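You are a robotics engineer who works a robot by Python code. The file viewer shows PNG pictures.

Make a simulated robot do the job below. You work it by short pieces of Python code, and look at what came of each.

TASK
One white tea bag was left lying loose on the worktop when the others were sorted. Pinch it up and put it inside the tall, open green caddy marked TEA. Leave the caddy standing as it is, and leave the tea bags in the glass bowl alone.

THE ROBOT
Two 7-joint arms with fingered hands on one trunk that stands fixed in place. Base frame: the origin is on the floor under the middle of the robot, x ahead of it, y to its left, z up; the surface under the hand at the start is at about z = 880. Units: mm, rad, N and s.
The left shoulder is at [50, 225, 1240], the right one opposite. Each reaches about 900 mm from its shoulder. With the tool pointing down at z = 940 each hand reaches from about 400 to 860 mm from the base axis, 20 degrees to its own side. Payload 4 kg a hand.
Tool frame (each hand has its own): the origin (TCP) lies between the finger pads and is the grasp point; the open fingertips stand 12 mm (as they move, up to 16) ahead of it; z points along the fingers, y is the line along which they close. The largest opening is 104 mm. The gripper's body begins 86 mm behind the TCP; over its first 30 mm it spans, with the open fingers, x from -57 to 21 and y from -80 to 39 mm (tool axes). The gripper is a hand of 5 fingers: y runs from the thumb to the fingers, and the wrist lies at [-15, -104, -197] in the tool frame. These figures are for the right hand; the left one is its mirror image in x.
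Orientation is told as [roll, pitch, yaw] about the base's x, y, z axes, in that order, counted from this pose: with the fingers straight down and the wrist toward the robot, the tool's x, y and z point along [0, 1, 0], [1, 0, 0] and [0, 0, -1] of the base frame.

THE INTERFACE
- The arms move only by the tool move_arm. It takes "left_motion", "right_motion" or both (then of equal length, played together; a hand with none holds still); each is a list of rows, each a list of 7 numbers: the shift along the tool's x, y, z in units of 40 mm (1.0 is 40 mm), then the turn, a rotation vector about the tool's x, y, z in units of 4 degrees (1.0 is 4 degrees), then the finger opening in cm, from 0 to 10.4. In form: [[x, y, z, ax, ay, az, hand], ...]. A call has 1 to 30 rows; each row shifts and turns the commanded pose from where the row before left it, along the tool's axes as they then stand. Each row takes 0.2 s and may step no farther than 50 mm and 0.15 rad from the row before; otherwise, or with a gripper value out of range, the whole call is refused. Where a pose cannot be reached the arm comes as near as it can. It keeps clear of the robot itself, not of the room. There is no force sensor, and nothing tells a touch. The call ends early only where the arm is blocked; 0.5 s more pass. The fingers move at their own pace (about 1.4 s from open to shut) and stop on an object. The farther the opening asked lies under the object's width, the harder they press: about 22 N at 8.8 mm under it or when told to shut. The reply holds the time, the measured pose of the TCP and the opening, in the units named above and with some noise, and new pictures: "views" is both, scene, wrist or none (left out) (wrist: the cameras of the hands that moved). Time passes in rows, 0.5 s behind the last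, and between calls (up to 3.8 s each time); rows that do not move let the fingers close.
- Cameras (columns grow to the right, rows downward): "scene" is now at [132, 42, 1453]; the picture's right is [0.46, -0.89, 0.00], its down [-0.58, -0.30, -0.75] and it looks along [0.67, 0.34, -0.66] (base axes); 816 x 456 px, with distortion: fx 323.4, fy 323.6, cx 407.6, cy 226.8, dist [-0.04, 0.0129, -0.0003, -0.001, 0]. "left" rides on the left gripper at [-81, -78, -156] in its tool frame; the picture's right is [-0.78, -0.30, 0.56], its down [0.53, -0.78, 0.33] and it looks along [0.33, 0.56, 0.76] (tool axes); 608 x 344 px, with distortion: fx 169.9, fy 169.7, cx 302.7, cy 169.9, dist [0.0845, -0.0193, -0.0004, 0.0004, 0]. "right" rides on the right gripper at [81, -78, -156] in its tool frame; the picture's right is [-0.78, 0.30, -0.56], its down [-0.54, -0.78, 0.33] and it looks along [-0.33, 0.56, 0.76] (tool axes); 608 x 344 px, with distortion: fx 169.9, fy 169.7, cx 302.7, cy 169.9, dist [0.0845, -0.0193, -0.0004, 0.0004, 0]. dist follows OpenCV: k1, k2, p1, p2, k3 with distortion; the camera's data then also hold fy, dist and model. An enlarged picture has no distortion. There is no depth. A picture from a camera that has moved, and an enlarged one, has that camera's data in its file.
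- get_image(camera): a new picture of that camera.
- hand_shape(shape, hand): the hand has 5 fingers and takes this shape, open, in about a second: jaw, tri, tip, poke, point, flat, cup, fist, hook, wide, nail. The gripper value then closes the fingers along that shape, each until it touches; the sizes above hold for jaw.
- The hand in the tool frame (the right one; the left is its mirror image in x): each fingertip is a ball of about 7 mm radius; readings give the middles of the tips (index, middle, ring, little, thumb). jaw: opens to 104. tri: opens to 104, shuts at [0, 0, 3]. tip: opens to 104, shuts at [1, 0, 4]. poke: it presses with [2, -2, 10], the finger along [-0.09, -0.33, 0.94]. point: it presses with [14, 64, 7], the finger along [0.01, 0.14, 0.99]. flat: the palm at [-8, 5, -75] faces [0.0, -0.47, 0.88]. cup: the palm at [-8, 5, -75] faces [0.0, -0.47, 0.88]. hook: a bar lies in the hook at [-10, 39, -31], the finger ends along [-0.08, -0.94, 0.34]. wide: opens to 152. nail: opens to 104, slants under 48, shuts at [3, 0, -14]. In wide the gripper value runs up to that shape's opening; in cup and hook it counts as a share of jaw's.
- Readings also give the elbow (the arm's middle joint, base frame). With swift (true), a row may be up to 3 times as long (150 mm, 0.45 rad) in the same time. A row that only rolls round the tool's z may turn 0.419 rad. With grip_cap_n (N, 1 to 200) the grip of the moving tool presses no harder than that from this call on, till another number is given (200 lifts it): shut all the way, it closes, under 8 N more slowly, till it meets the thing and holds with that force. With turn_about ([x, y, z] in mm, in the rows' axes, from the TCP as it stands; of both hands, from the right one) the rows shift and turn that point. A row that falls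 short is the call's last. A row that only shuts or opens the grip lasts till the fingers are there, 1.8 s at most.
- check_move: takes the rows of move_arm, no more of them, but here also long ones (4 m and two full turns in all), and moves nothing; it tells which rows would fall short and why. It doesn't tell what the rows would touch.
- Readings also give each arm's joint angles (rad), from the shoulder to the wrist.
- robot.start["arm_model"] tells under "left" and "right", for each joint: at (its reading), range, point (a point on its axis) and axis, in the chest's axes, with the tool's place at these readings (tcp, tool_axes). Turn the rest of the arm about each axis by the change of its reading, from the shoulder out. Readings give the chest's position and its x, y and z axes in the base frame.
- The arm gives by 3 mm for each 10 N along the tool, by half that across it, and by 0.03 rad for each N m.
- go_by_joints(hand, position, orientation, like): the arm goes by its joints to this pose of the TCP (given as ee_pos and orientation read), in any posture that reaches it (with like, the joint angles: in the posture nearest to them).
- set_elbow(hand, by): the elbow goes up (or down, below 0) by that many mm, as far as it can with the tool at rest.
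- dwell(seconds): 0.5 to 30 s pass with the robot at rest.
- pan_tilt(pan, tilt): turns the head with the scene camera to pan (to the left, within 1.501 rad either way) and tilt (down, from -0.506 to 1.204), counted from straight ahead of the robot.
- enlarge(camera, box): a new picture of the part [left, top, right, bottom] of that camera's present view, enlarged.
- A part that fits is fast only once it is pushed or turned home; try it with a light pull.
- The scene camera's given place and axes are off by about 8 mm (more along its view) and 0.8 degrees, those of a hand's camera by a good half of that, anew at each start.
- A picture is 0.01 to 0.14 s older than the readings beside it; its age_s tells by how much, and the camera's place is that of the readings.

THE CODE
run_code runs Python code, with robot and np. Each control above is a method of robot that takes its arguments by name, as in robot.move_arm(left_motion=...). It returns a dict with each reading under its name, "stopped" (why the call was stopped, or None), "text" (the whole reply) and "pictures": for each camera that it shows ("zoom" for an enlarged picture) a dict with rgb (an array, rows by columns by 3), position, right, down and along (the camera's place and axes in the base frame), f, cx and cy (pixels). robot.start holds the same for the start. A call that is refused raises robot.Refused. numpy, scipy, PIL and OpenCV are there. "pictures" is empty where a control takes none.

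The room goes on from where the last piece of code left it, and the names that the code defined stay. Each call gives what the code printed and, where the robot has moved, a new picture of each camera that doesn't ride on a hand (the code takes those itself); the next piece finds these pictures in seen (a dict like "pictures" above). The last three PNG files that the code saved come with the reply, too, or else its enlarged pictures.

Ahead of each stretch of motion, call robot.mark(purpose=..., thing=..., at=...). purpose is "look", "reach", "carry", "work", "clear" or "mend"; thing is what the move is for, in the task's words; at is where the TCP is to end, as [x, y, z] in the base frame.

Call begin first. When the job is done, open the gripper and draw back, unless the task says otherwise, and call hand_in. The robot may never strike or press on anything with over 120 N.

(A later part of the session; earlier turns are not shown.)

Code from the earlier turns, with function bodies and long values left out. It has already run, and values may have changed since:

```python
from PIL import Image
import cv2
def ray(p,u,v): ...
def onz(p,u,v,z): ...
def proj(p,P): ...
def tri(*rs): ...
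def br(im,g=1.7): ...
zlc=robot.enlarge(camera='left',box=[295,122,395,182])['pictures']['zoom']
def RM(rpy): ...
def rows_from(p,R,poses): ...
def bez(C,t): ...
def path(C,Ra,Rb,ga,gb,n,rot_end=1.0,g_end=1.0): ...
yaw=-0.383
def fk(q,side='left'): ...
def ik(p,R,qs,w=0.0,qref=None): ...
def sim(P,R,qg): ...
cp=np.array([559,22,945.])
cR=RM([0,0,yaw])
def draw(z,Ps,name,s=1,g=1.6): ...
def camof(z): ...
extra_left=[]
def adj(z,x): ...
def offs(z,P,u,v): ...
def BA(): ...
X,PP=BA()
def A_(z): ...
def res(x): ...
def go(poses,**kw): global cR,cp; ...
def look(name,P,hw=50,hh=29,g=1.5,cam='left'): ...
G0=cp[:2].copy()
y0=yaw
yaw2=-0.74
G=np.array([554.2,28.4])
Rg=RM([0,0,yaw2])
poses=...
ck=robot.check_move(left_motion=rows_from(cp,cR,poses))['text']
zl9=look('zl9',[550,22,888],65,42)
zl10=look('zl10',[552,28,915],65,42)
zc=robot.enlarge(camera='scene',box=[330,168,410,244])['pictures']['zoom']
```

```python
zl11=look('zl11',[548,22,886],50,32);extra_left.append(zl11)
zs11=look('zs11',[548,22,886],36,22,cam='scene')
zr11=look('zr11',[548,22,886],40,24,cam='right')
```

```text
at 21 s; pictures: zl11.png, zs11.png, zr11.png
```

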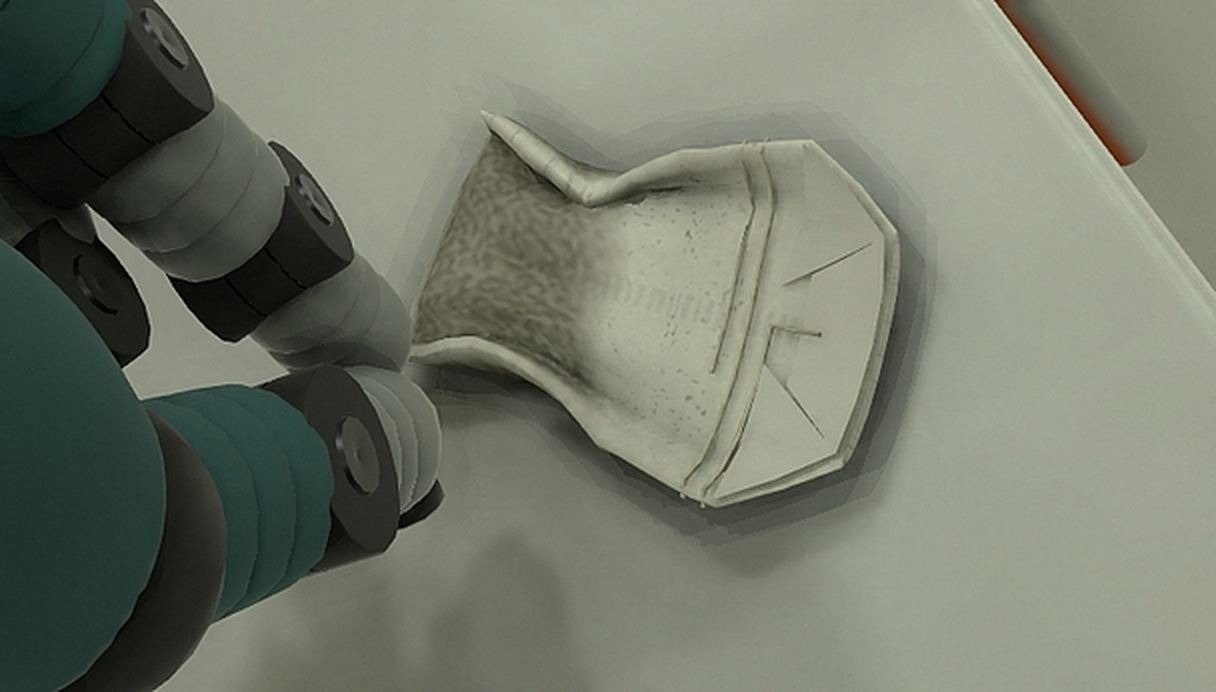

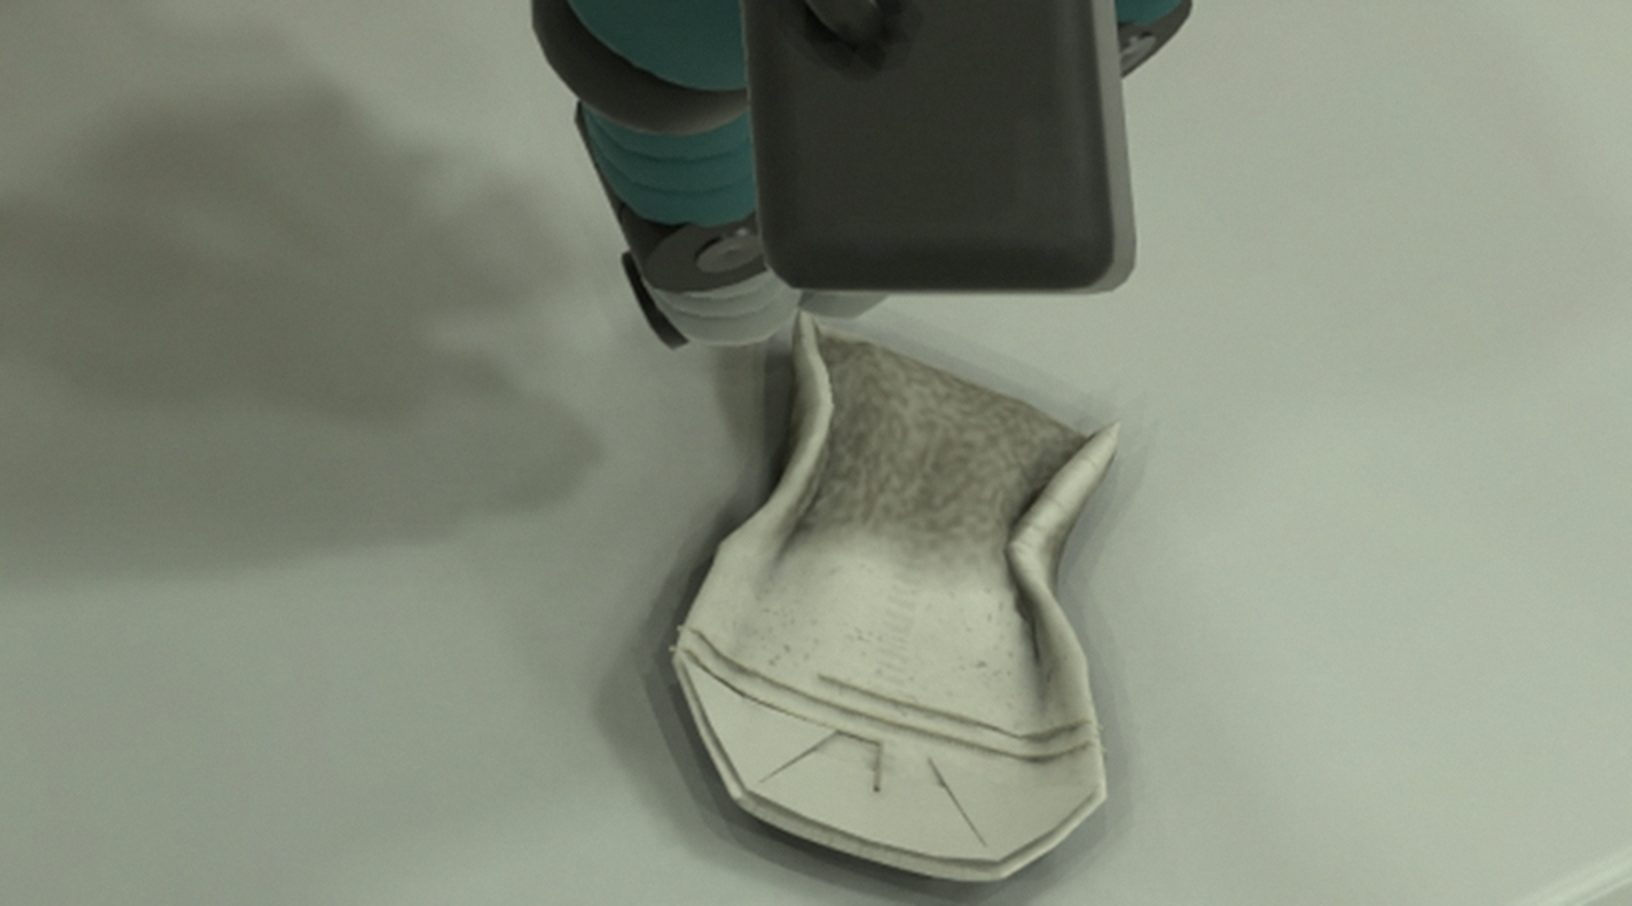

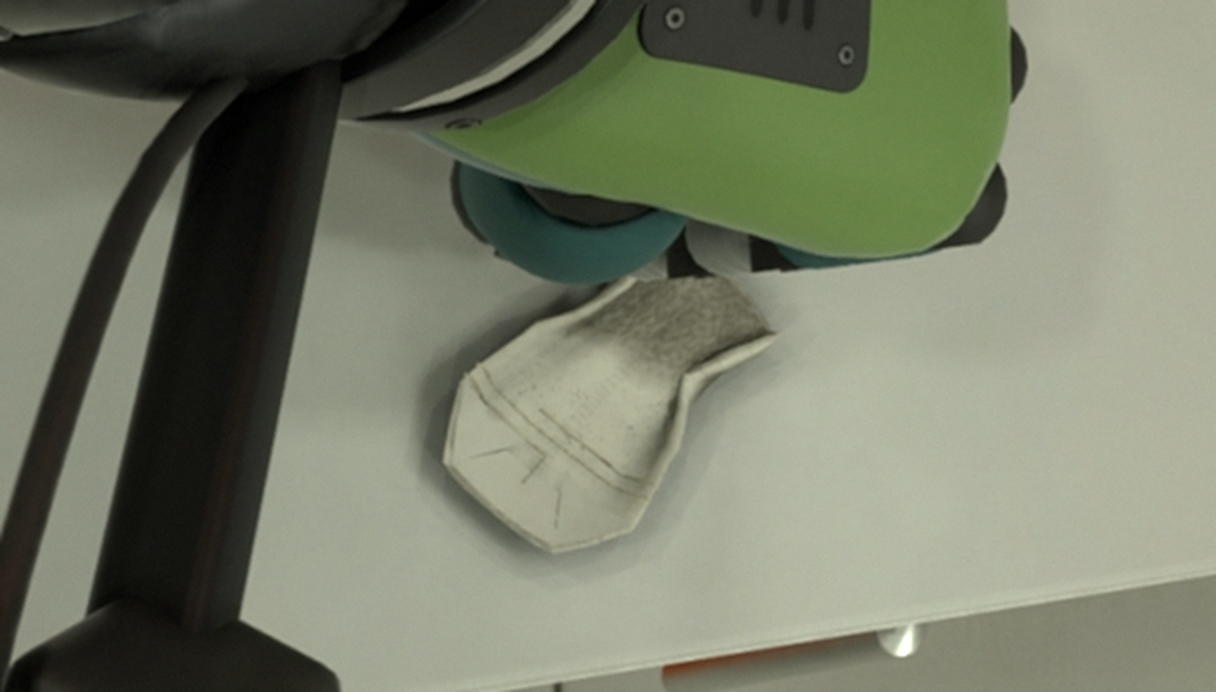

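```python
L=A_(zl11);S=adj(zs11,X[0:6]);Rr=adj(zr11,X[6:12])
o11={'A':[(L,482,111),(S,1118,423),(Rr,776,334)],'B':[(L,410,357),(S,803,313)],'waistF':[(L,590,198),(S,1012,547),(Rr,684,377)],
'waistN':[(L,485,345),(S,828,395)],'kn':[(L,600,447),(S,722,542),(Rr,535,323)],'C':[(L,718,505),(S,675,660),(Rr,461,381)],'D':[(L,845,466),(S,738,803),(Rr,444,462)],
'E':[(L,899,234),(S,1003,880),(Rr,554,553)],'F':[(L,810,141),(S,1105,798),(Rr,633,531)],'staple':[(L,772,328),(S,880,742),(Rr,546,454)],'thread':[(L,712,373),(S,820,678),(Rr,540,409)]}
Q={}
for n,v in o11.items():
    P,e=tri(*[ray(z,u/2,w/2) for z,u,w in v]);Q[n]=P;print(n,P.round(1),np.round(e,1))
for p_,q_ in(('A','B'),('waistF','waistN'),('F','C'),('E','D')):
    w=Q[p_]-Q[q_];print(p_,np.linalg.norm(w).round(1),np.arctan2(w[1],w[0]).round(2),((Q[p_]+Q[q_])/2).round(1))
ax=(Q['A']+Q['B']-Q['C']-Q['F'])/2;print(np.linalg.norm(ax),np.arctan2(ax[1],ax[0])-np.pi/2)
# top-down rectified view at z=886
def topdown(z,zz,c=(548,22),half=45,s=8):
    xs=c[0]+half-np.arange(2*half*s)/s;ys=c[1]+half-np.arange(2*half*s)/s
    XX,YY=np.meshgrid(xs,ys,indexing='ij');P=np.stack([XX,YY,np.full_like(XX,zz)],-1)-z['position']
    d=P@z['along'];u=z['f']*(P@z['right'])/d+z['cx'];v=z['f']*(P@z['down'])/d+z['cy']
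    im=cv2.remap(br(z['rgb'],1.5),u.astype(np.float32),v.astype(np.float32),cv2.INTER_CUBIC)
    for k in range(-40,41,10):
        x=int(round((c[0]+k)/10)*10);y=int(round((c[1]+k)/10)*10)
        r=int((c[0]+half-x)*s);cc=int((c[1]+half-y)*s)
        cv2.line(im,(0,r),(12,r),(255,0,0));cv2.putText(im,str(x),(14,r+4),0,0.4,(255,0,0));cv2.line(im,(cc,0),(cc,12),(255,0,0));cv2.putText(im,str(y),(cc-8,24),0,0.4,(255,0,0))
    return im
Image.fromarray(np.hstack([topdown(L,887),topdown(S,887)])).save('td.png')
```

```text
A [5.701e+02 3.000e-01 8.919e+02] [1.1 0.9 0.3]
B [557.9  31.1 905.4] [0.4 0.4]
waistF [553.4   6.1 888.9] [1.  0.5 0.5]
waistN [550.   26.8 904.8] [0.4 0.4]
kn [540.3  31.7 890. ] [1.1 0.7 0.5]
C [524.5  32.5 891.1] [1.  0.6 0.5]
D [514.5  23.5 887.6] [1.3 0.8 0.5]
E [517.4  -1.  888.1] [1.2 0.4 0.9]
F [528.9  -7.6 890.6] [1.5 0.5 1. ]
staple [527.7  12.7 886.7] [1.2 0.6 0.7]
thread [532.1  19.5 886.8] [1.4 0.7 0.7]
A 35.8 -1.19 [564.   15.7 898.6]
waistF 26.3 -1.41 [551.7  16.4 896.9]
F 40.3 -1.46 [526.7  12.5 890.9]
E 24.7 -1.46 [515.9  11.3 887.8]
38.26719232300022 -1.4837160119575548
at 21 s; pictures: td.png
```

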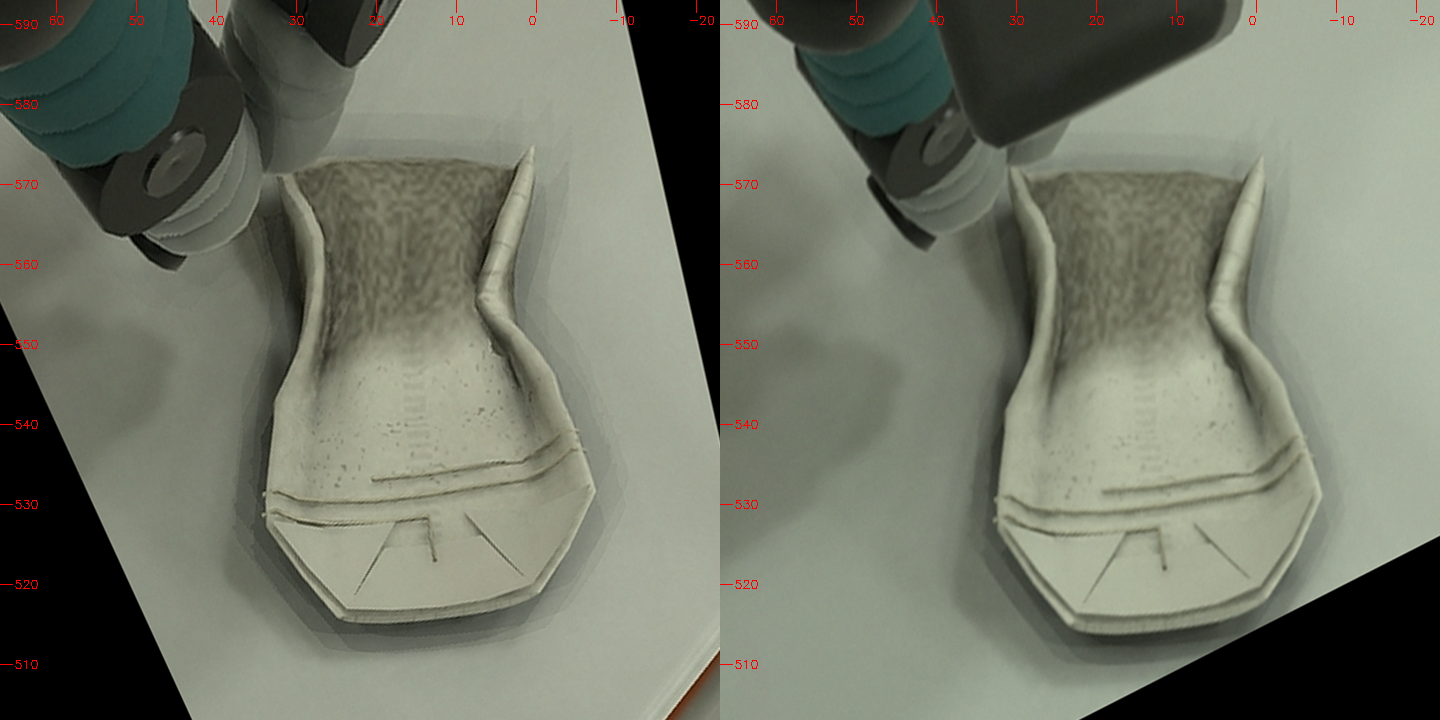

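```python
G0=cp[:2].copy();y0=yaw2;yaw3=-1.47;G=np.array([555.5,15.8]);Rg=RM([0,0,yaw3])
poses=[(np.r_[G0+(G-G0)*k,z],RM([0,0,y0+(yaw3-y0)*k]),o) for k,z,o in[(0.1,924.5,1.2),(0.29,923,2.6),(0.48,921,3.8),(0.67,918,4.5),(0.85,914,4.5),(0.97,908,4.5),(1,901,4.5),(1,895,4.5),(1,891.5,4.5)]]
ck=robot.check_move(left_motion=rows_from(cp,cR,poses))['text'];print(ck)
if ck.startswith('every row'):
    robot.mark(purpose='mend',thing='loose white tea bag',at=[555.5,15.8,891.5])
    a10=go(poses,views='wrist')
    zl12=look('zl12',[548,16,886],60,40);extra_left.append(zl12)
    zs12=look('zs12',[548,16,888],36,22,cam='scene')
    zr12=look('zr12',[548,16,888],40,24,cam='right')
```

```text
every row is in reach
left fingertips at the last pose, as now bent (base frame): [[555.0, 11.0, 887.0], [563.0, 20.0, 938.0], [580.0, 26.0, 947.0], [591.0, 28.0, 953.0], [555.0, 22.0, 888.0]]
stopped None t 23.6 [555.5, 15.9, 892.3] [0.001, -0.001, -1.472] gap 44.9 [0.6, 28.5, 3.8] [-0.3, -29.8, 3.8] [1.114, 0.475, -1.307, 1.422, 1.559, -1.023, -0.693]
at 24 s; pictures: scene, zl12.png, zs12.png, zr12.png
```

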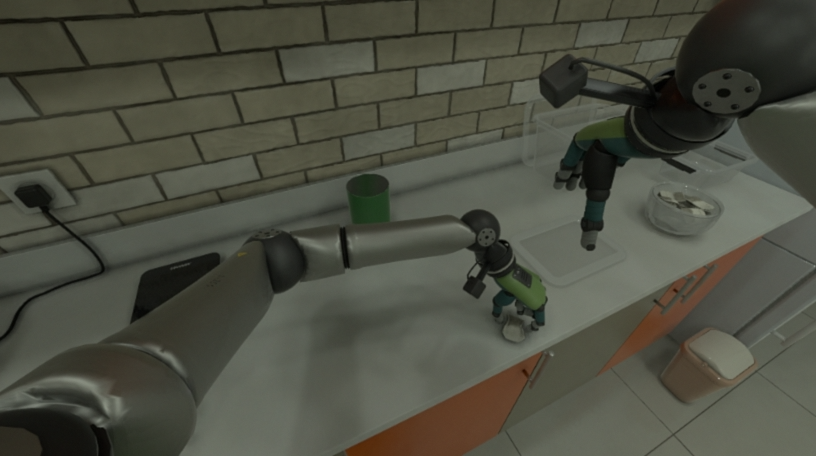

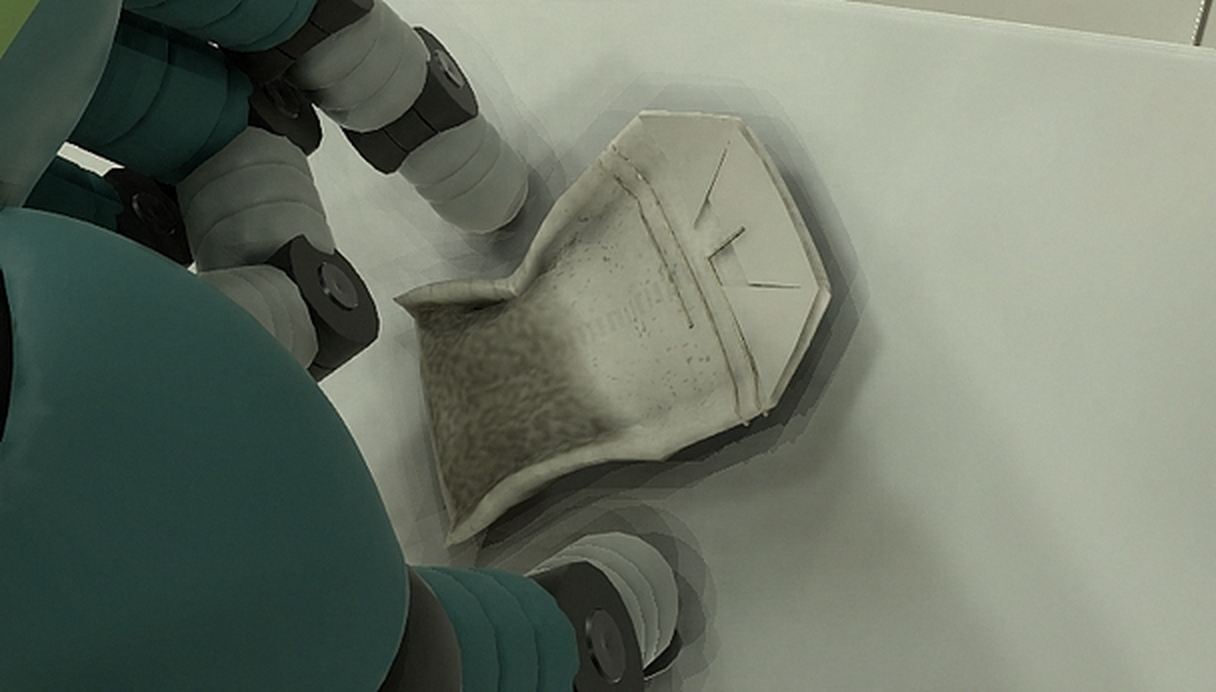

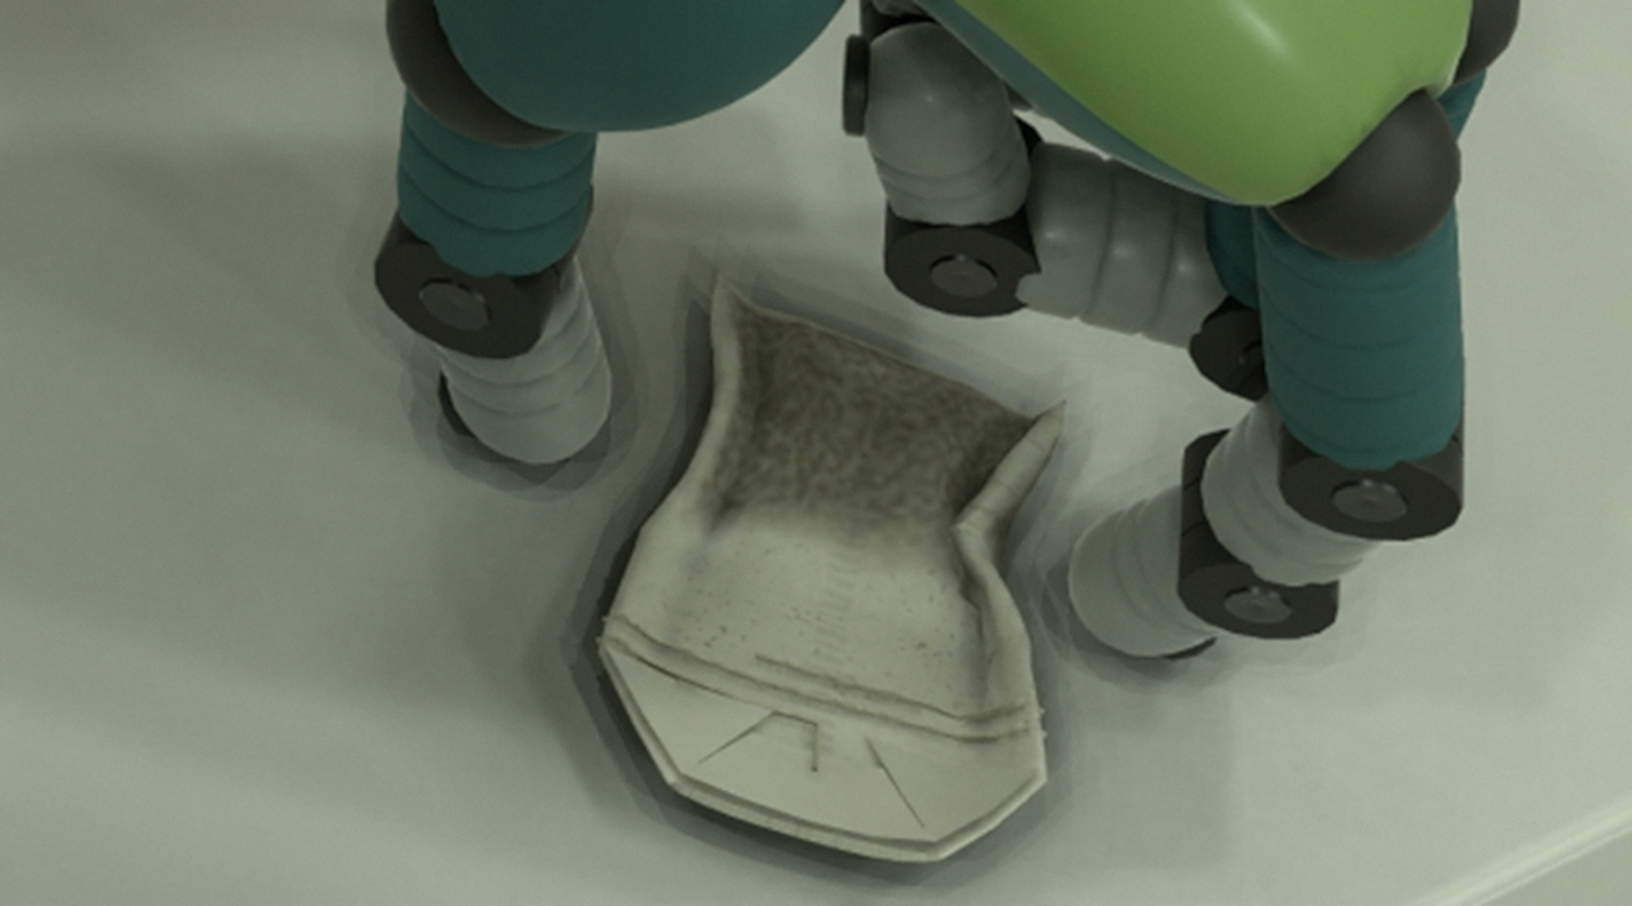

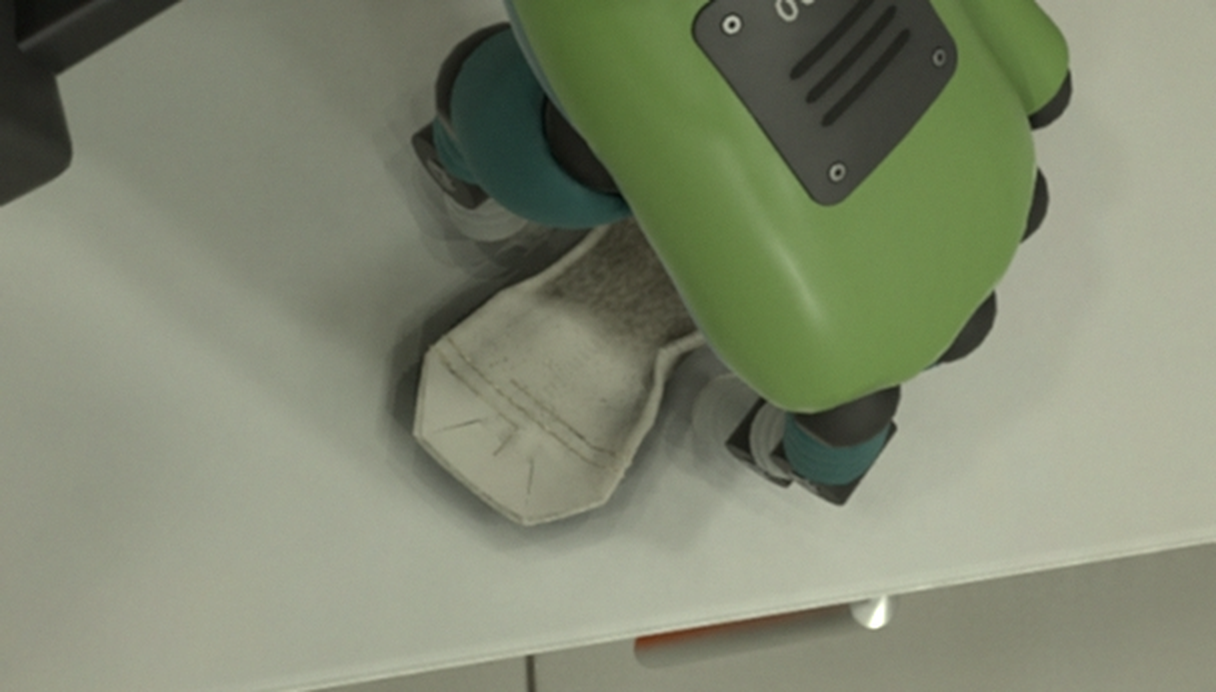

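```python
robot.mark(purpose='reach',thing='loose white tea bag',at=[555.5,15.8,891.5])
a11=go([(cp.copy(),Rg,1.3)]*2,views='wrist')
zl13=look('zl13',[548,16,886],60,40);extra_left.append(zl13)
zs13=look('zs13',[548,16,888],36,22,cam='scene')
```

```text
stopped None t 25.2 [555.3, 16.1, 892.2] [0.001, -0.001, -1.472] gap 12.0 [-2.7, 5.7, 1.5] [0.7, -9.5, 0.4] [1.114, 0.475, -1.307, 1.422, 1.557, -1.023, -0.691]
at 25 s; pictures: scene, zl13.png, zs13.png
```

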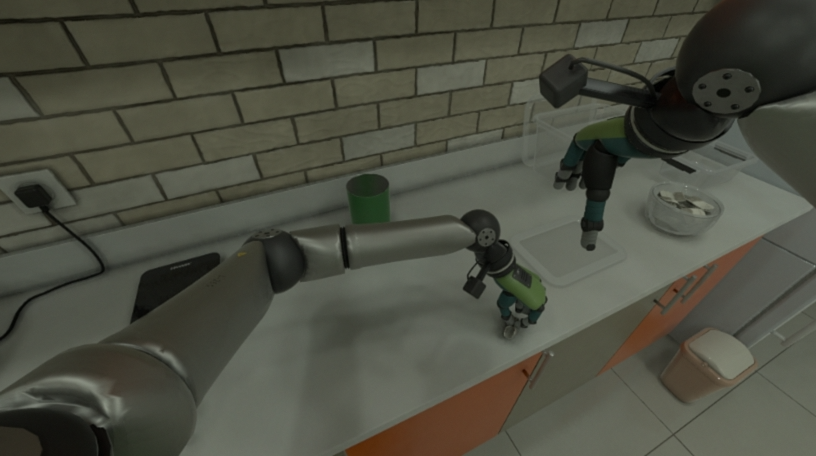

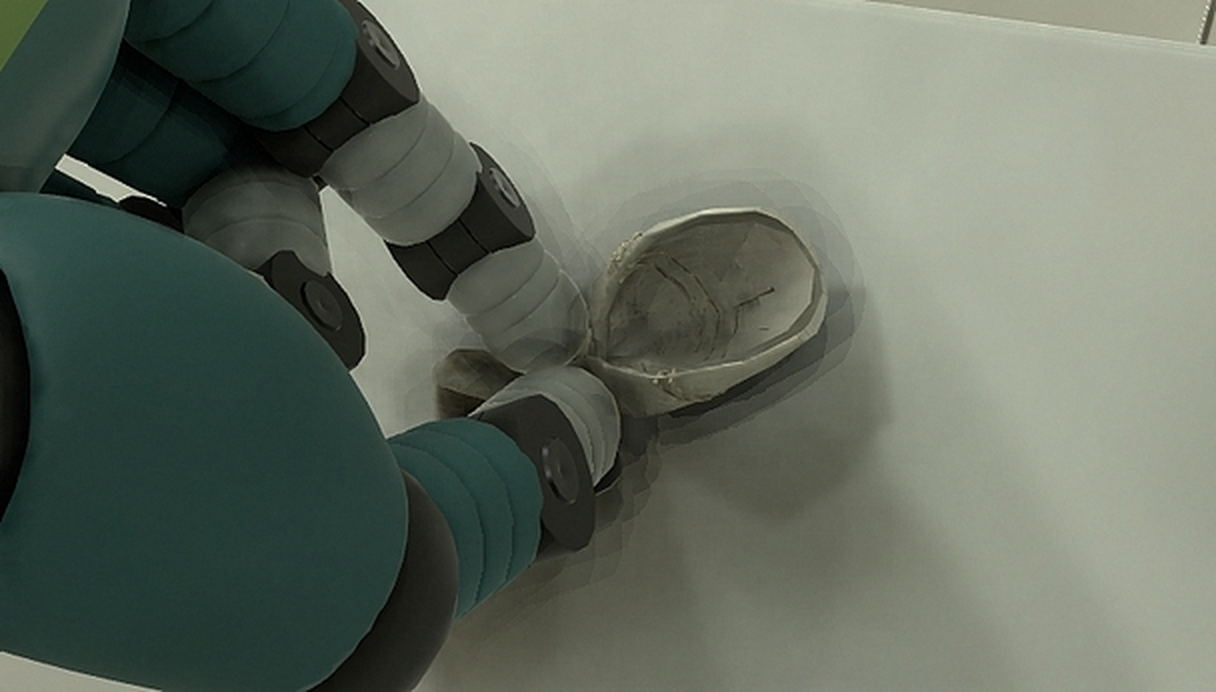

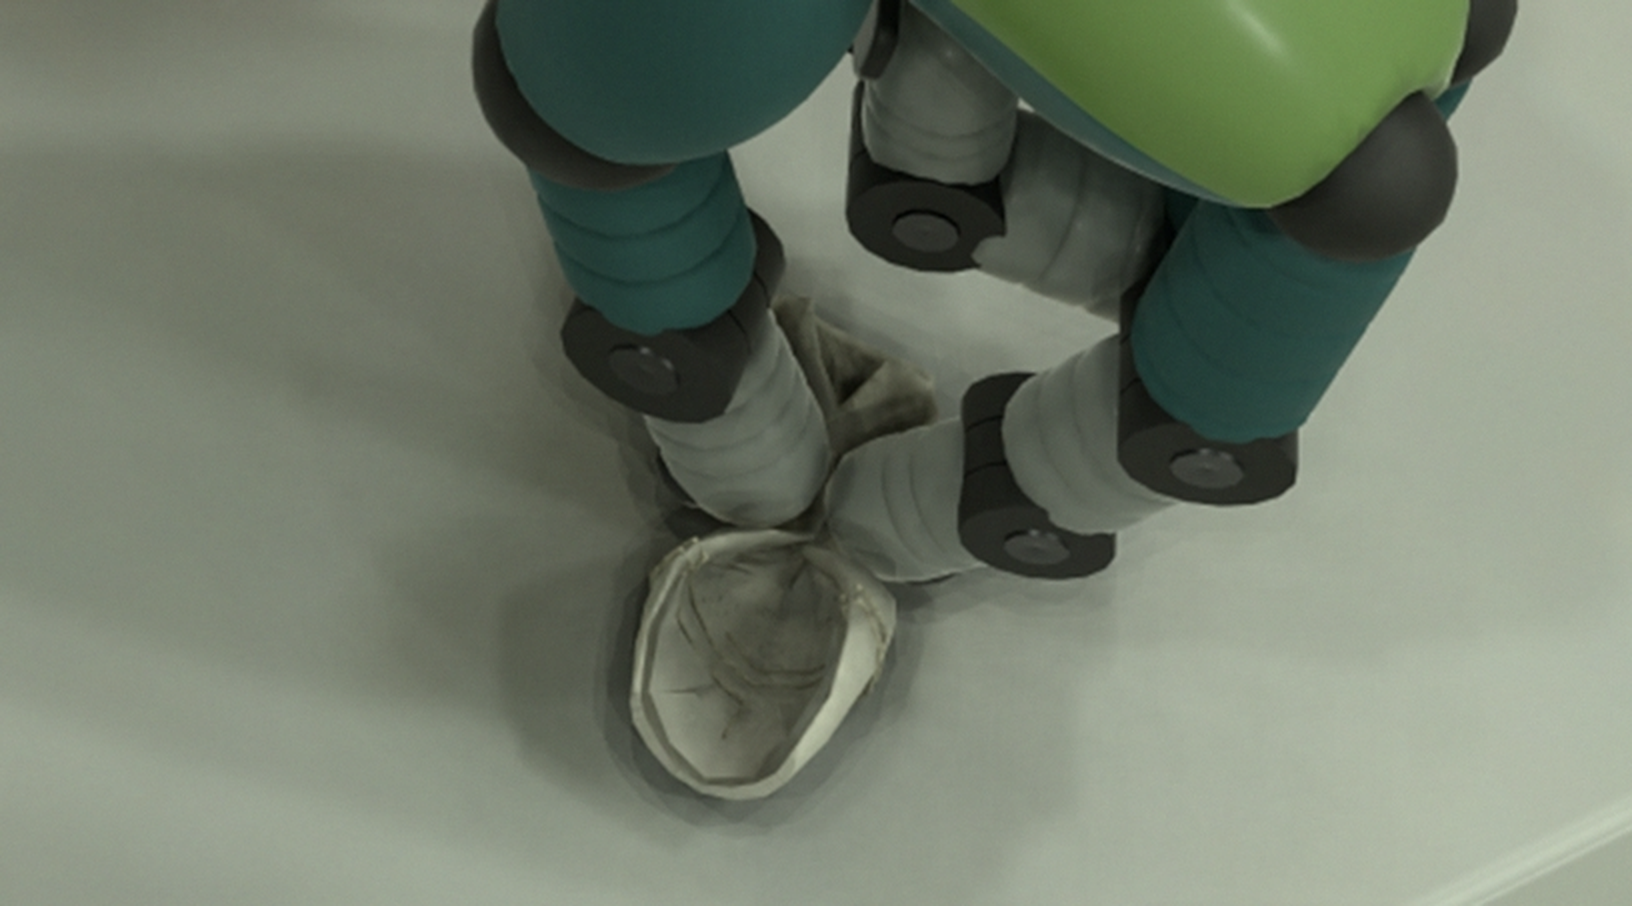

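```python
robot.mark(purpose='mend',thing='loose white tea bag',at=[555.5,15.8,891.5])
a12=go([(cp.copy(),Rg,1.3)]*2,grip_cap_n=1.5,views='wrist')
zl14=look('zl14',[548,16,886],60,40);extra_left.append(zl14)
zs14=look('zs14',[548,16,888],36,22,cam='scene')
```

```text
stopped None t 26.1 [555.3, 16.0, 892.1] [0.001, -0.001, -1.472] gap 9.5 [-2.7, 9.1, 3.0] [0.1, -12.4, 2.0] [1.114, 0.475, -1.307, 1.422, 1.557, -1.023, -0.691]
at 26 s; pictures: scene, zl14.png, zs14.png
```

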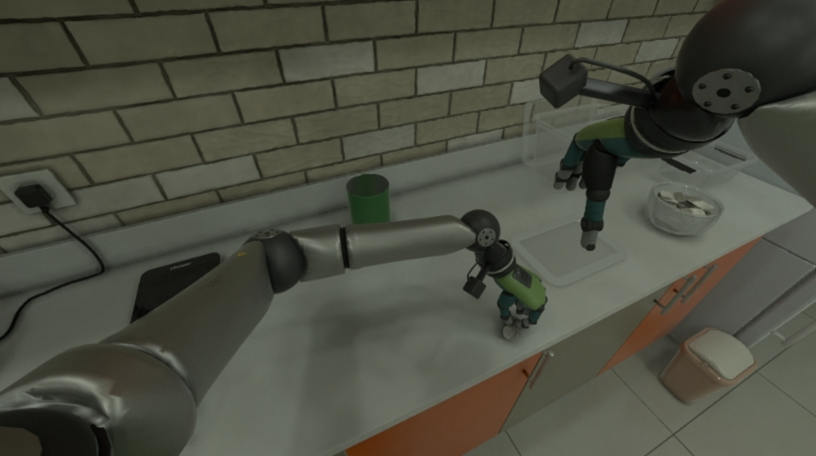

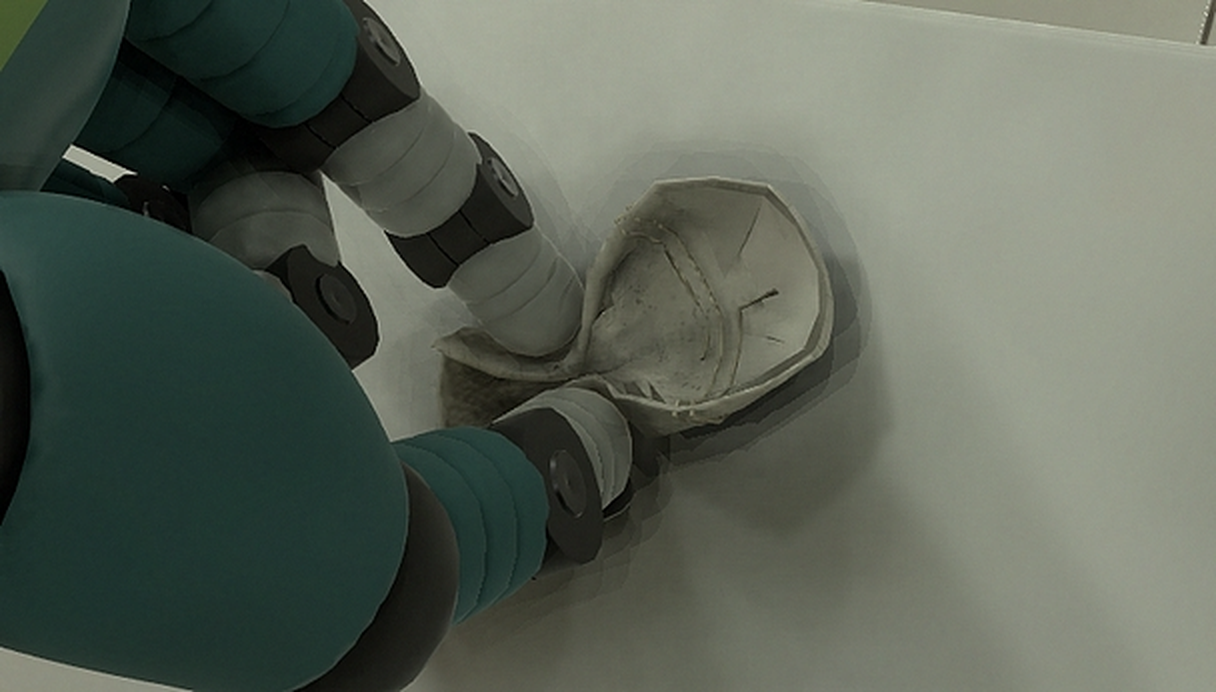

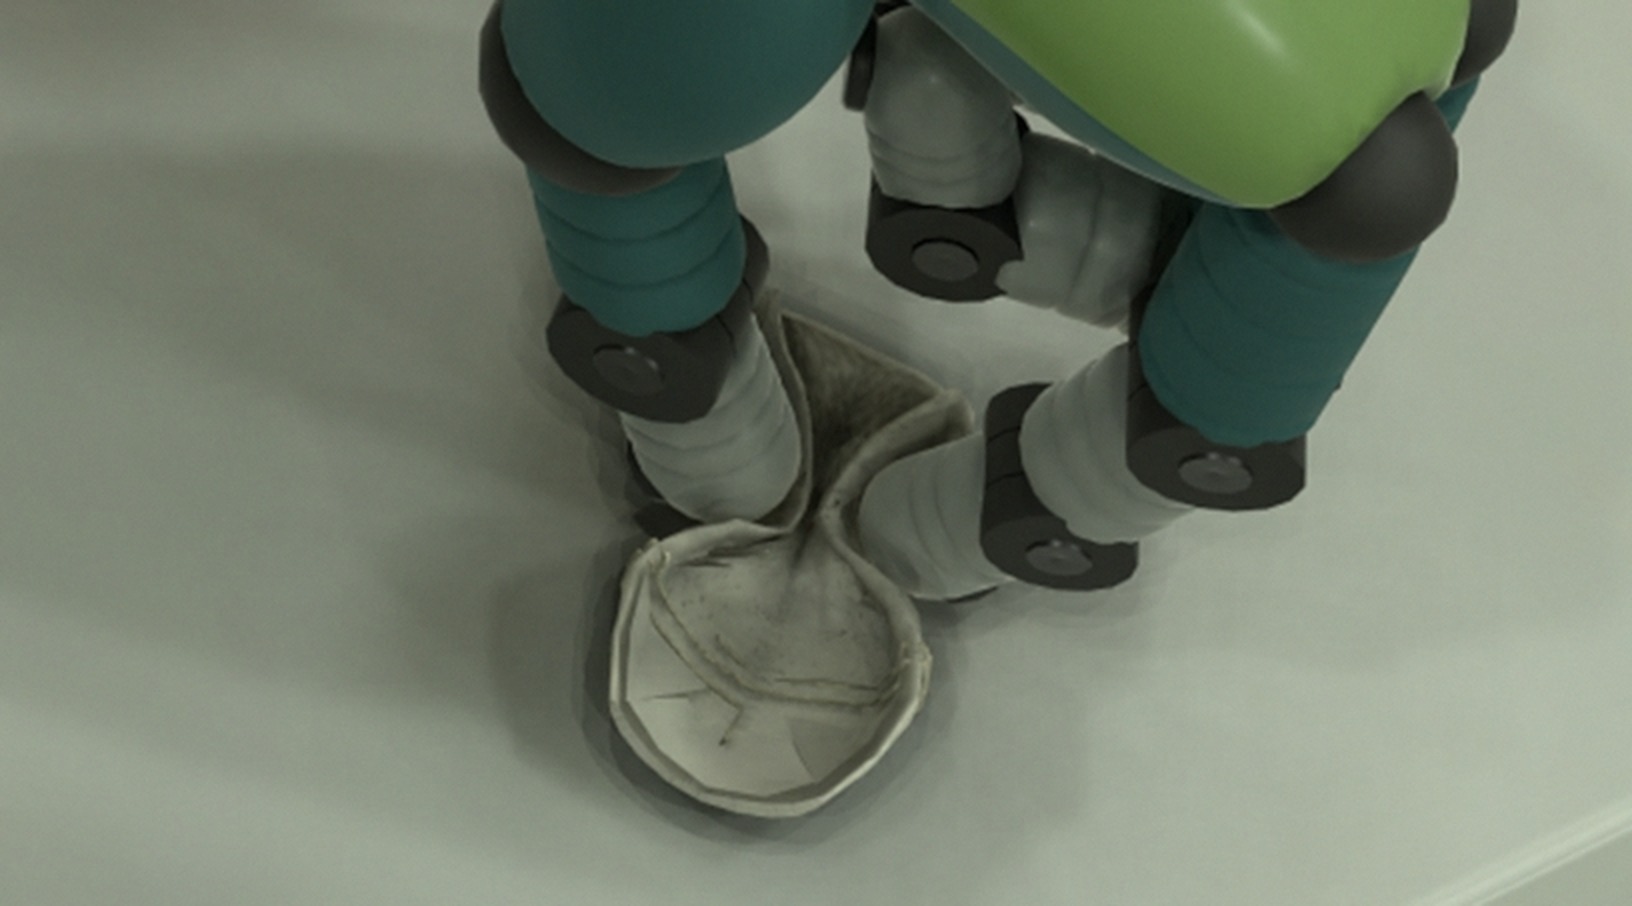

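```python
robot.mark(purpose='carry',thing='loose white tea bag',at=[555.5,15.8,912])
a13=go([(np.r_[G,z],Rg,1.3) for z in (894,899,905,912)],views='wrist')
zl15=look('zl15',[548,16,900],60,40);extra_left.append(zl15)
zs15=look('zs15',[548,16,900],36,22,cam='scene')
```

```text
stopped None t 27.5 [555.0, 16.9, 913.3] [0.003, -0.001, -1.472] gap 10.4 [-1.5, 12.7, 4.2] [-0.1, -15.0, 2.8] [1.138, 0.483, -1.293, 1.447, 1.564, -1.051, -0.665]
at 28 s; pictures: scene, zl15.png, zs15.png
```

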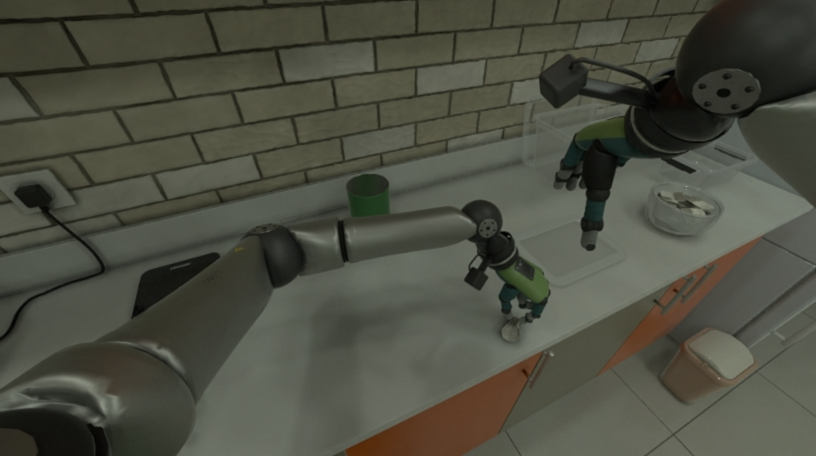

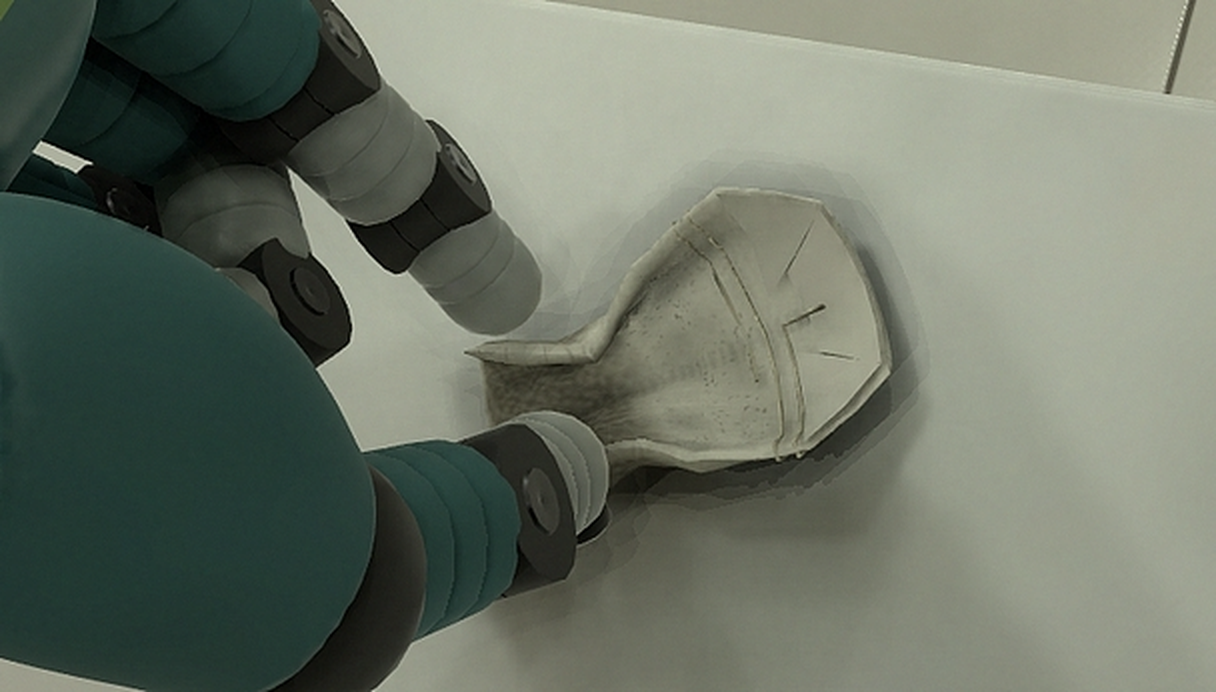

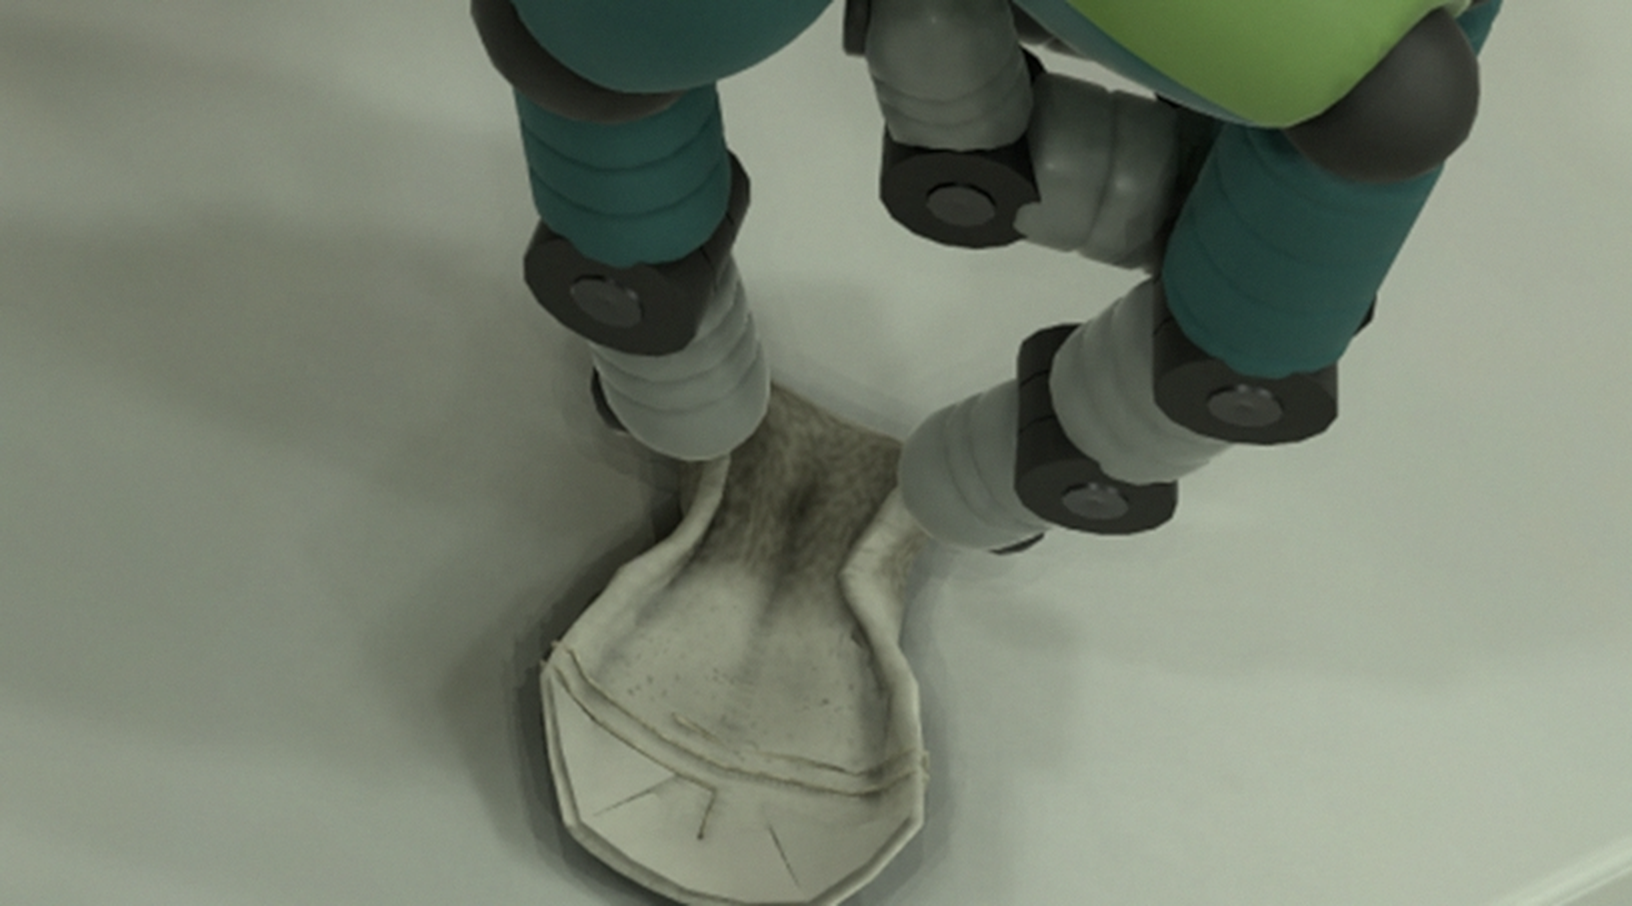

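```python
zl16=look('zl16',[545,14,888],45,28);extra_left.append(zl16)
zs16=look('zs16',[545,14,888],34,20,cam='scene')
zr16=look('zr16',[545,14,888],28,16,cam='right')
```

```text
at 28 s; pictures: zl16.png, zs16.png, zr16.png
```

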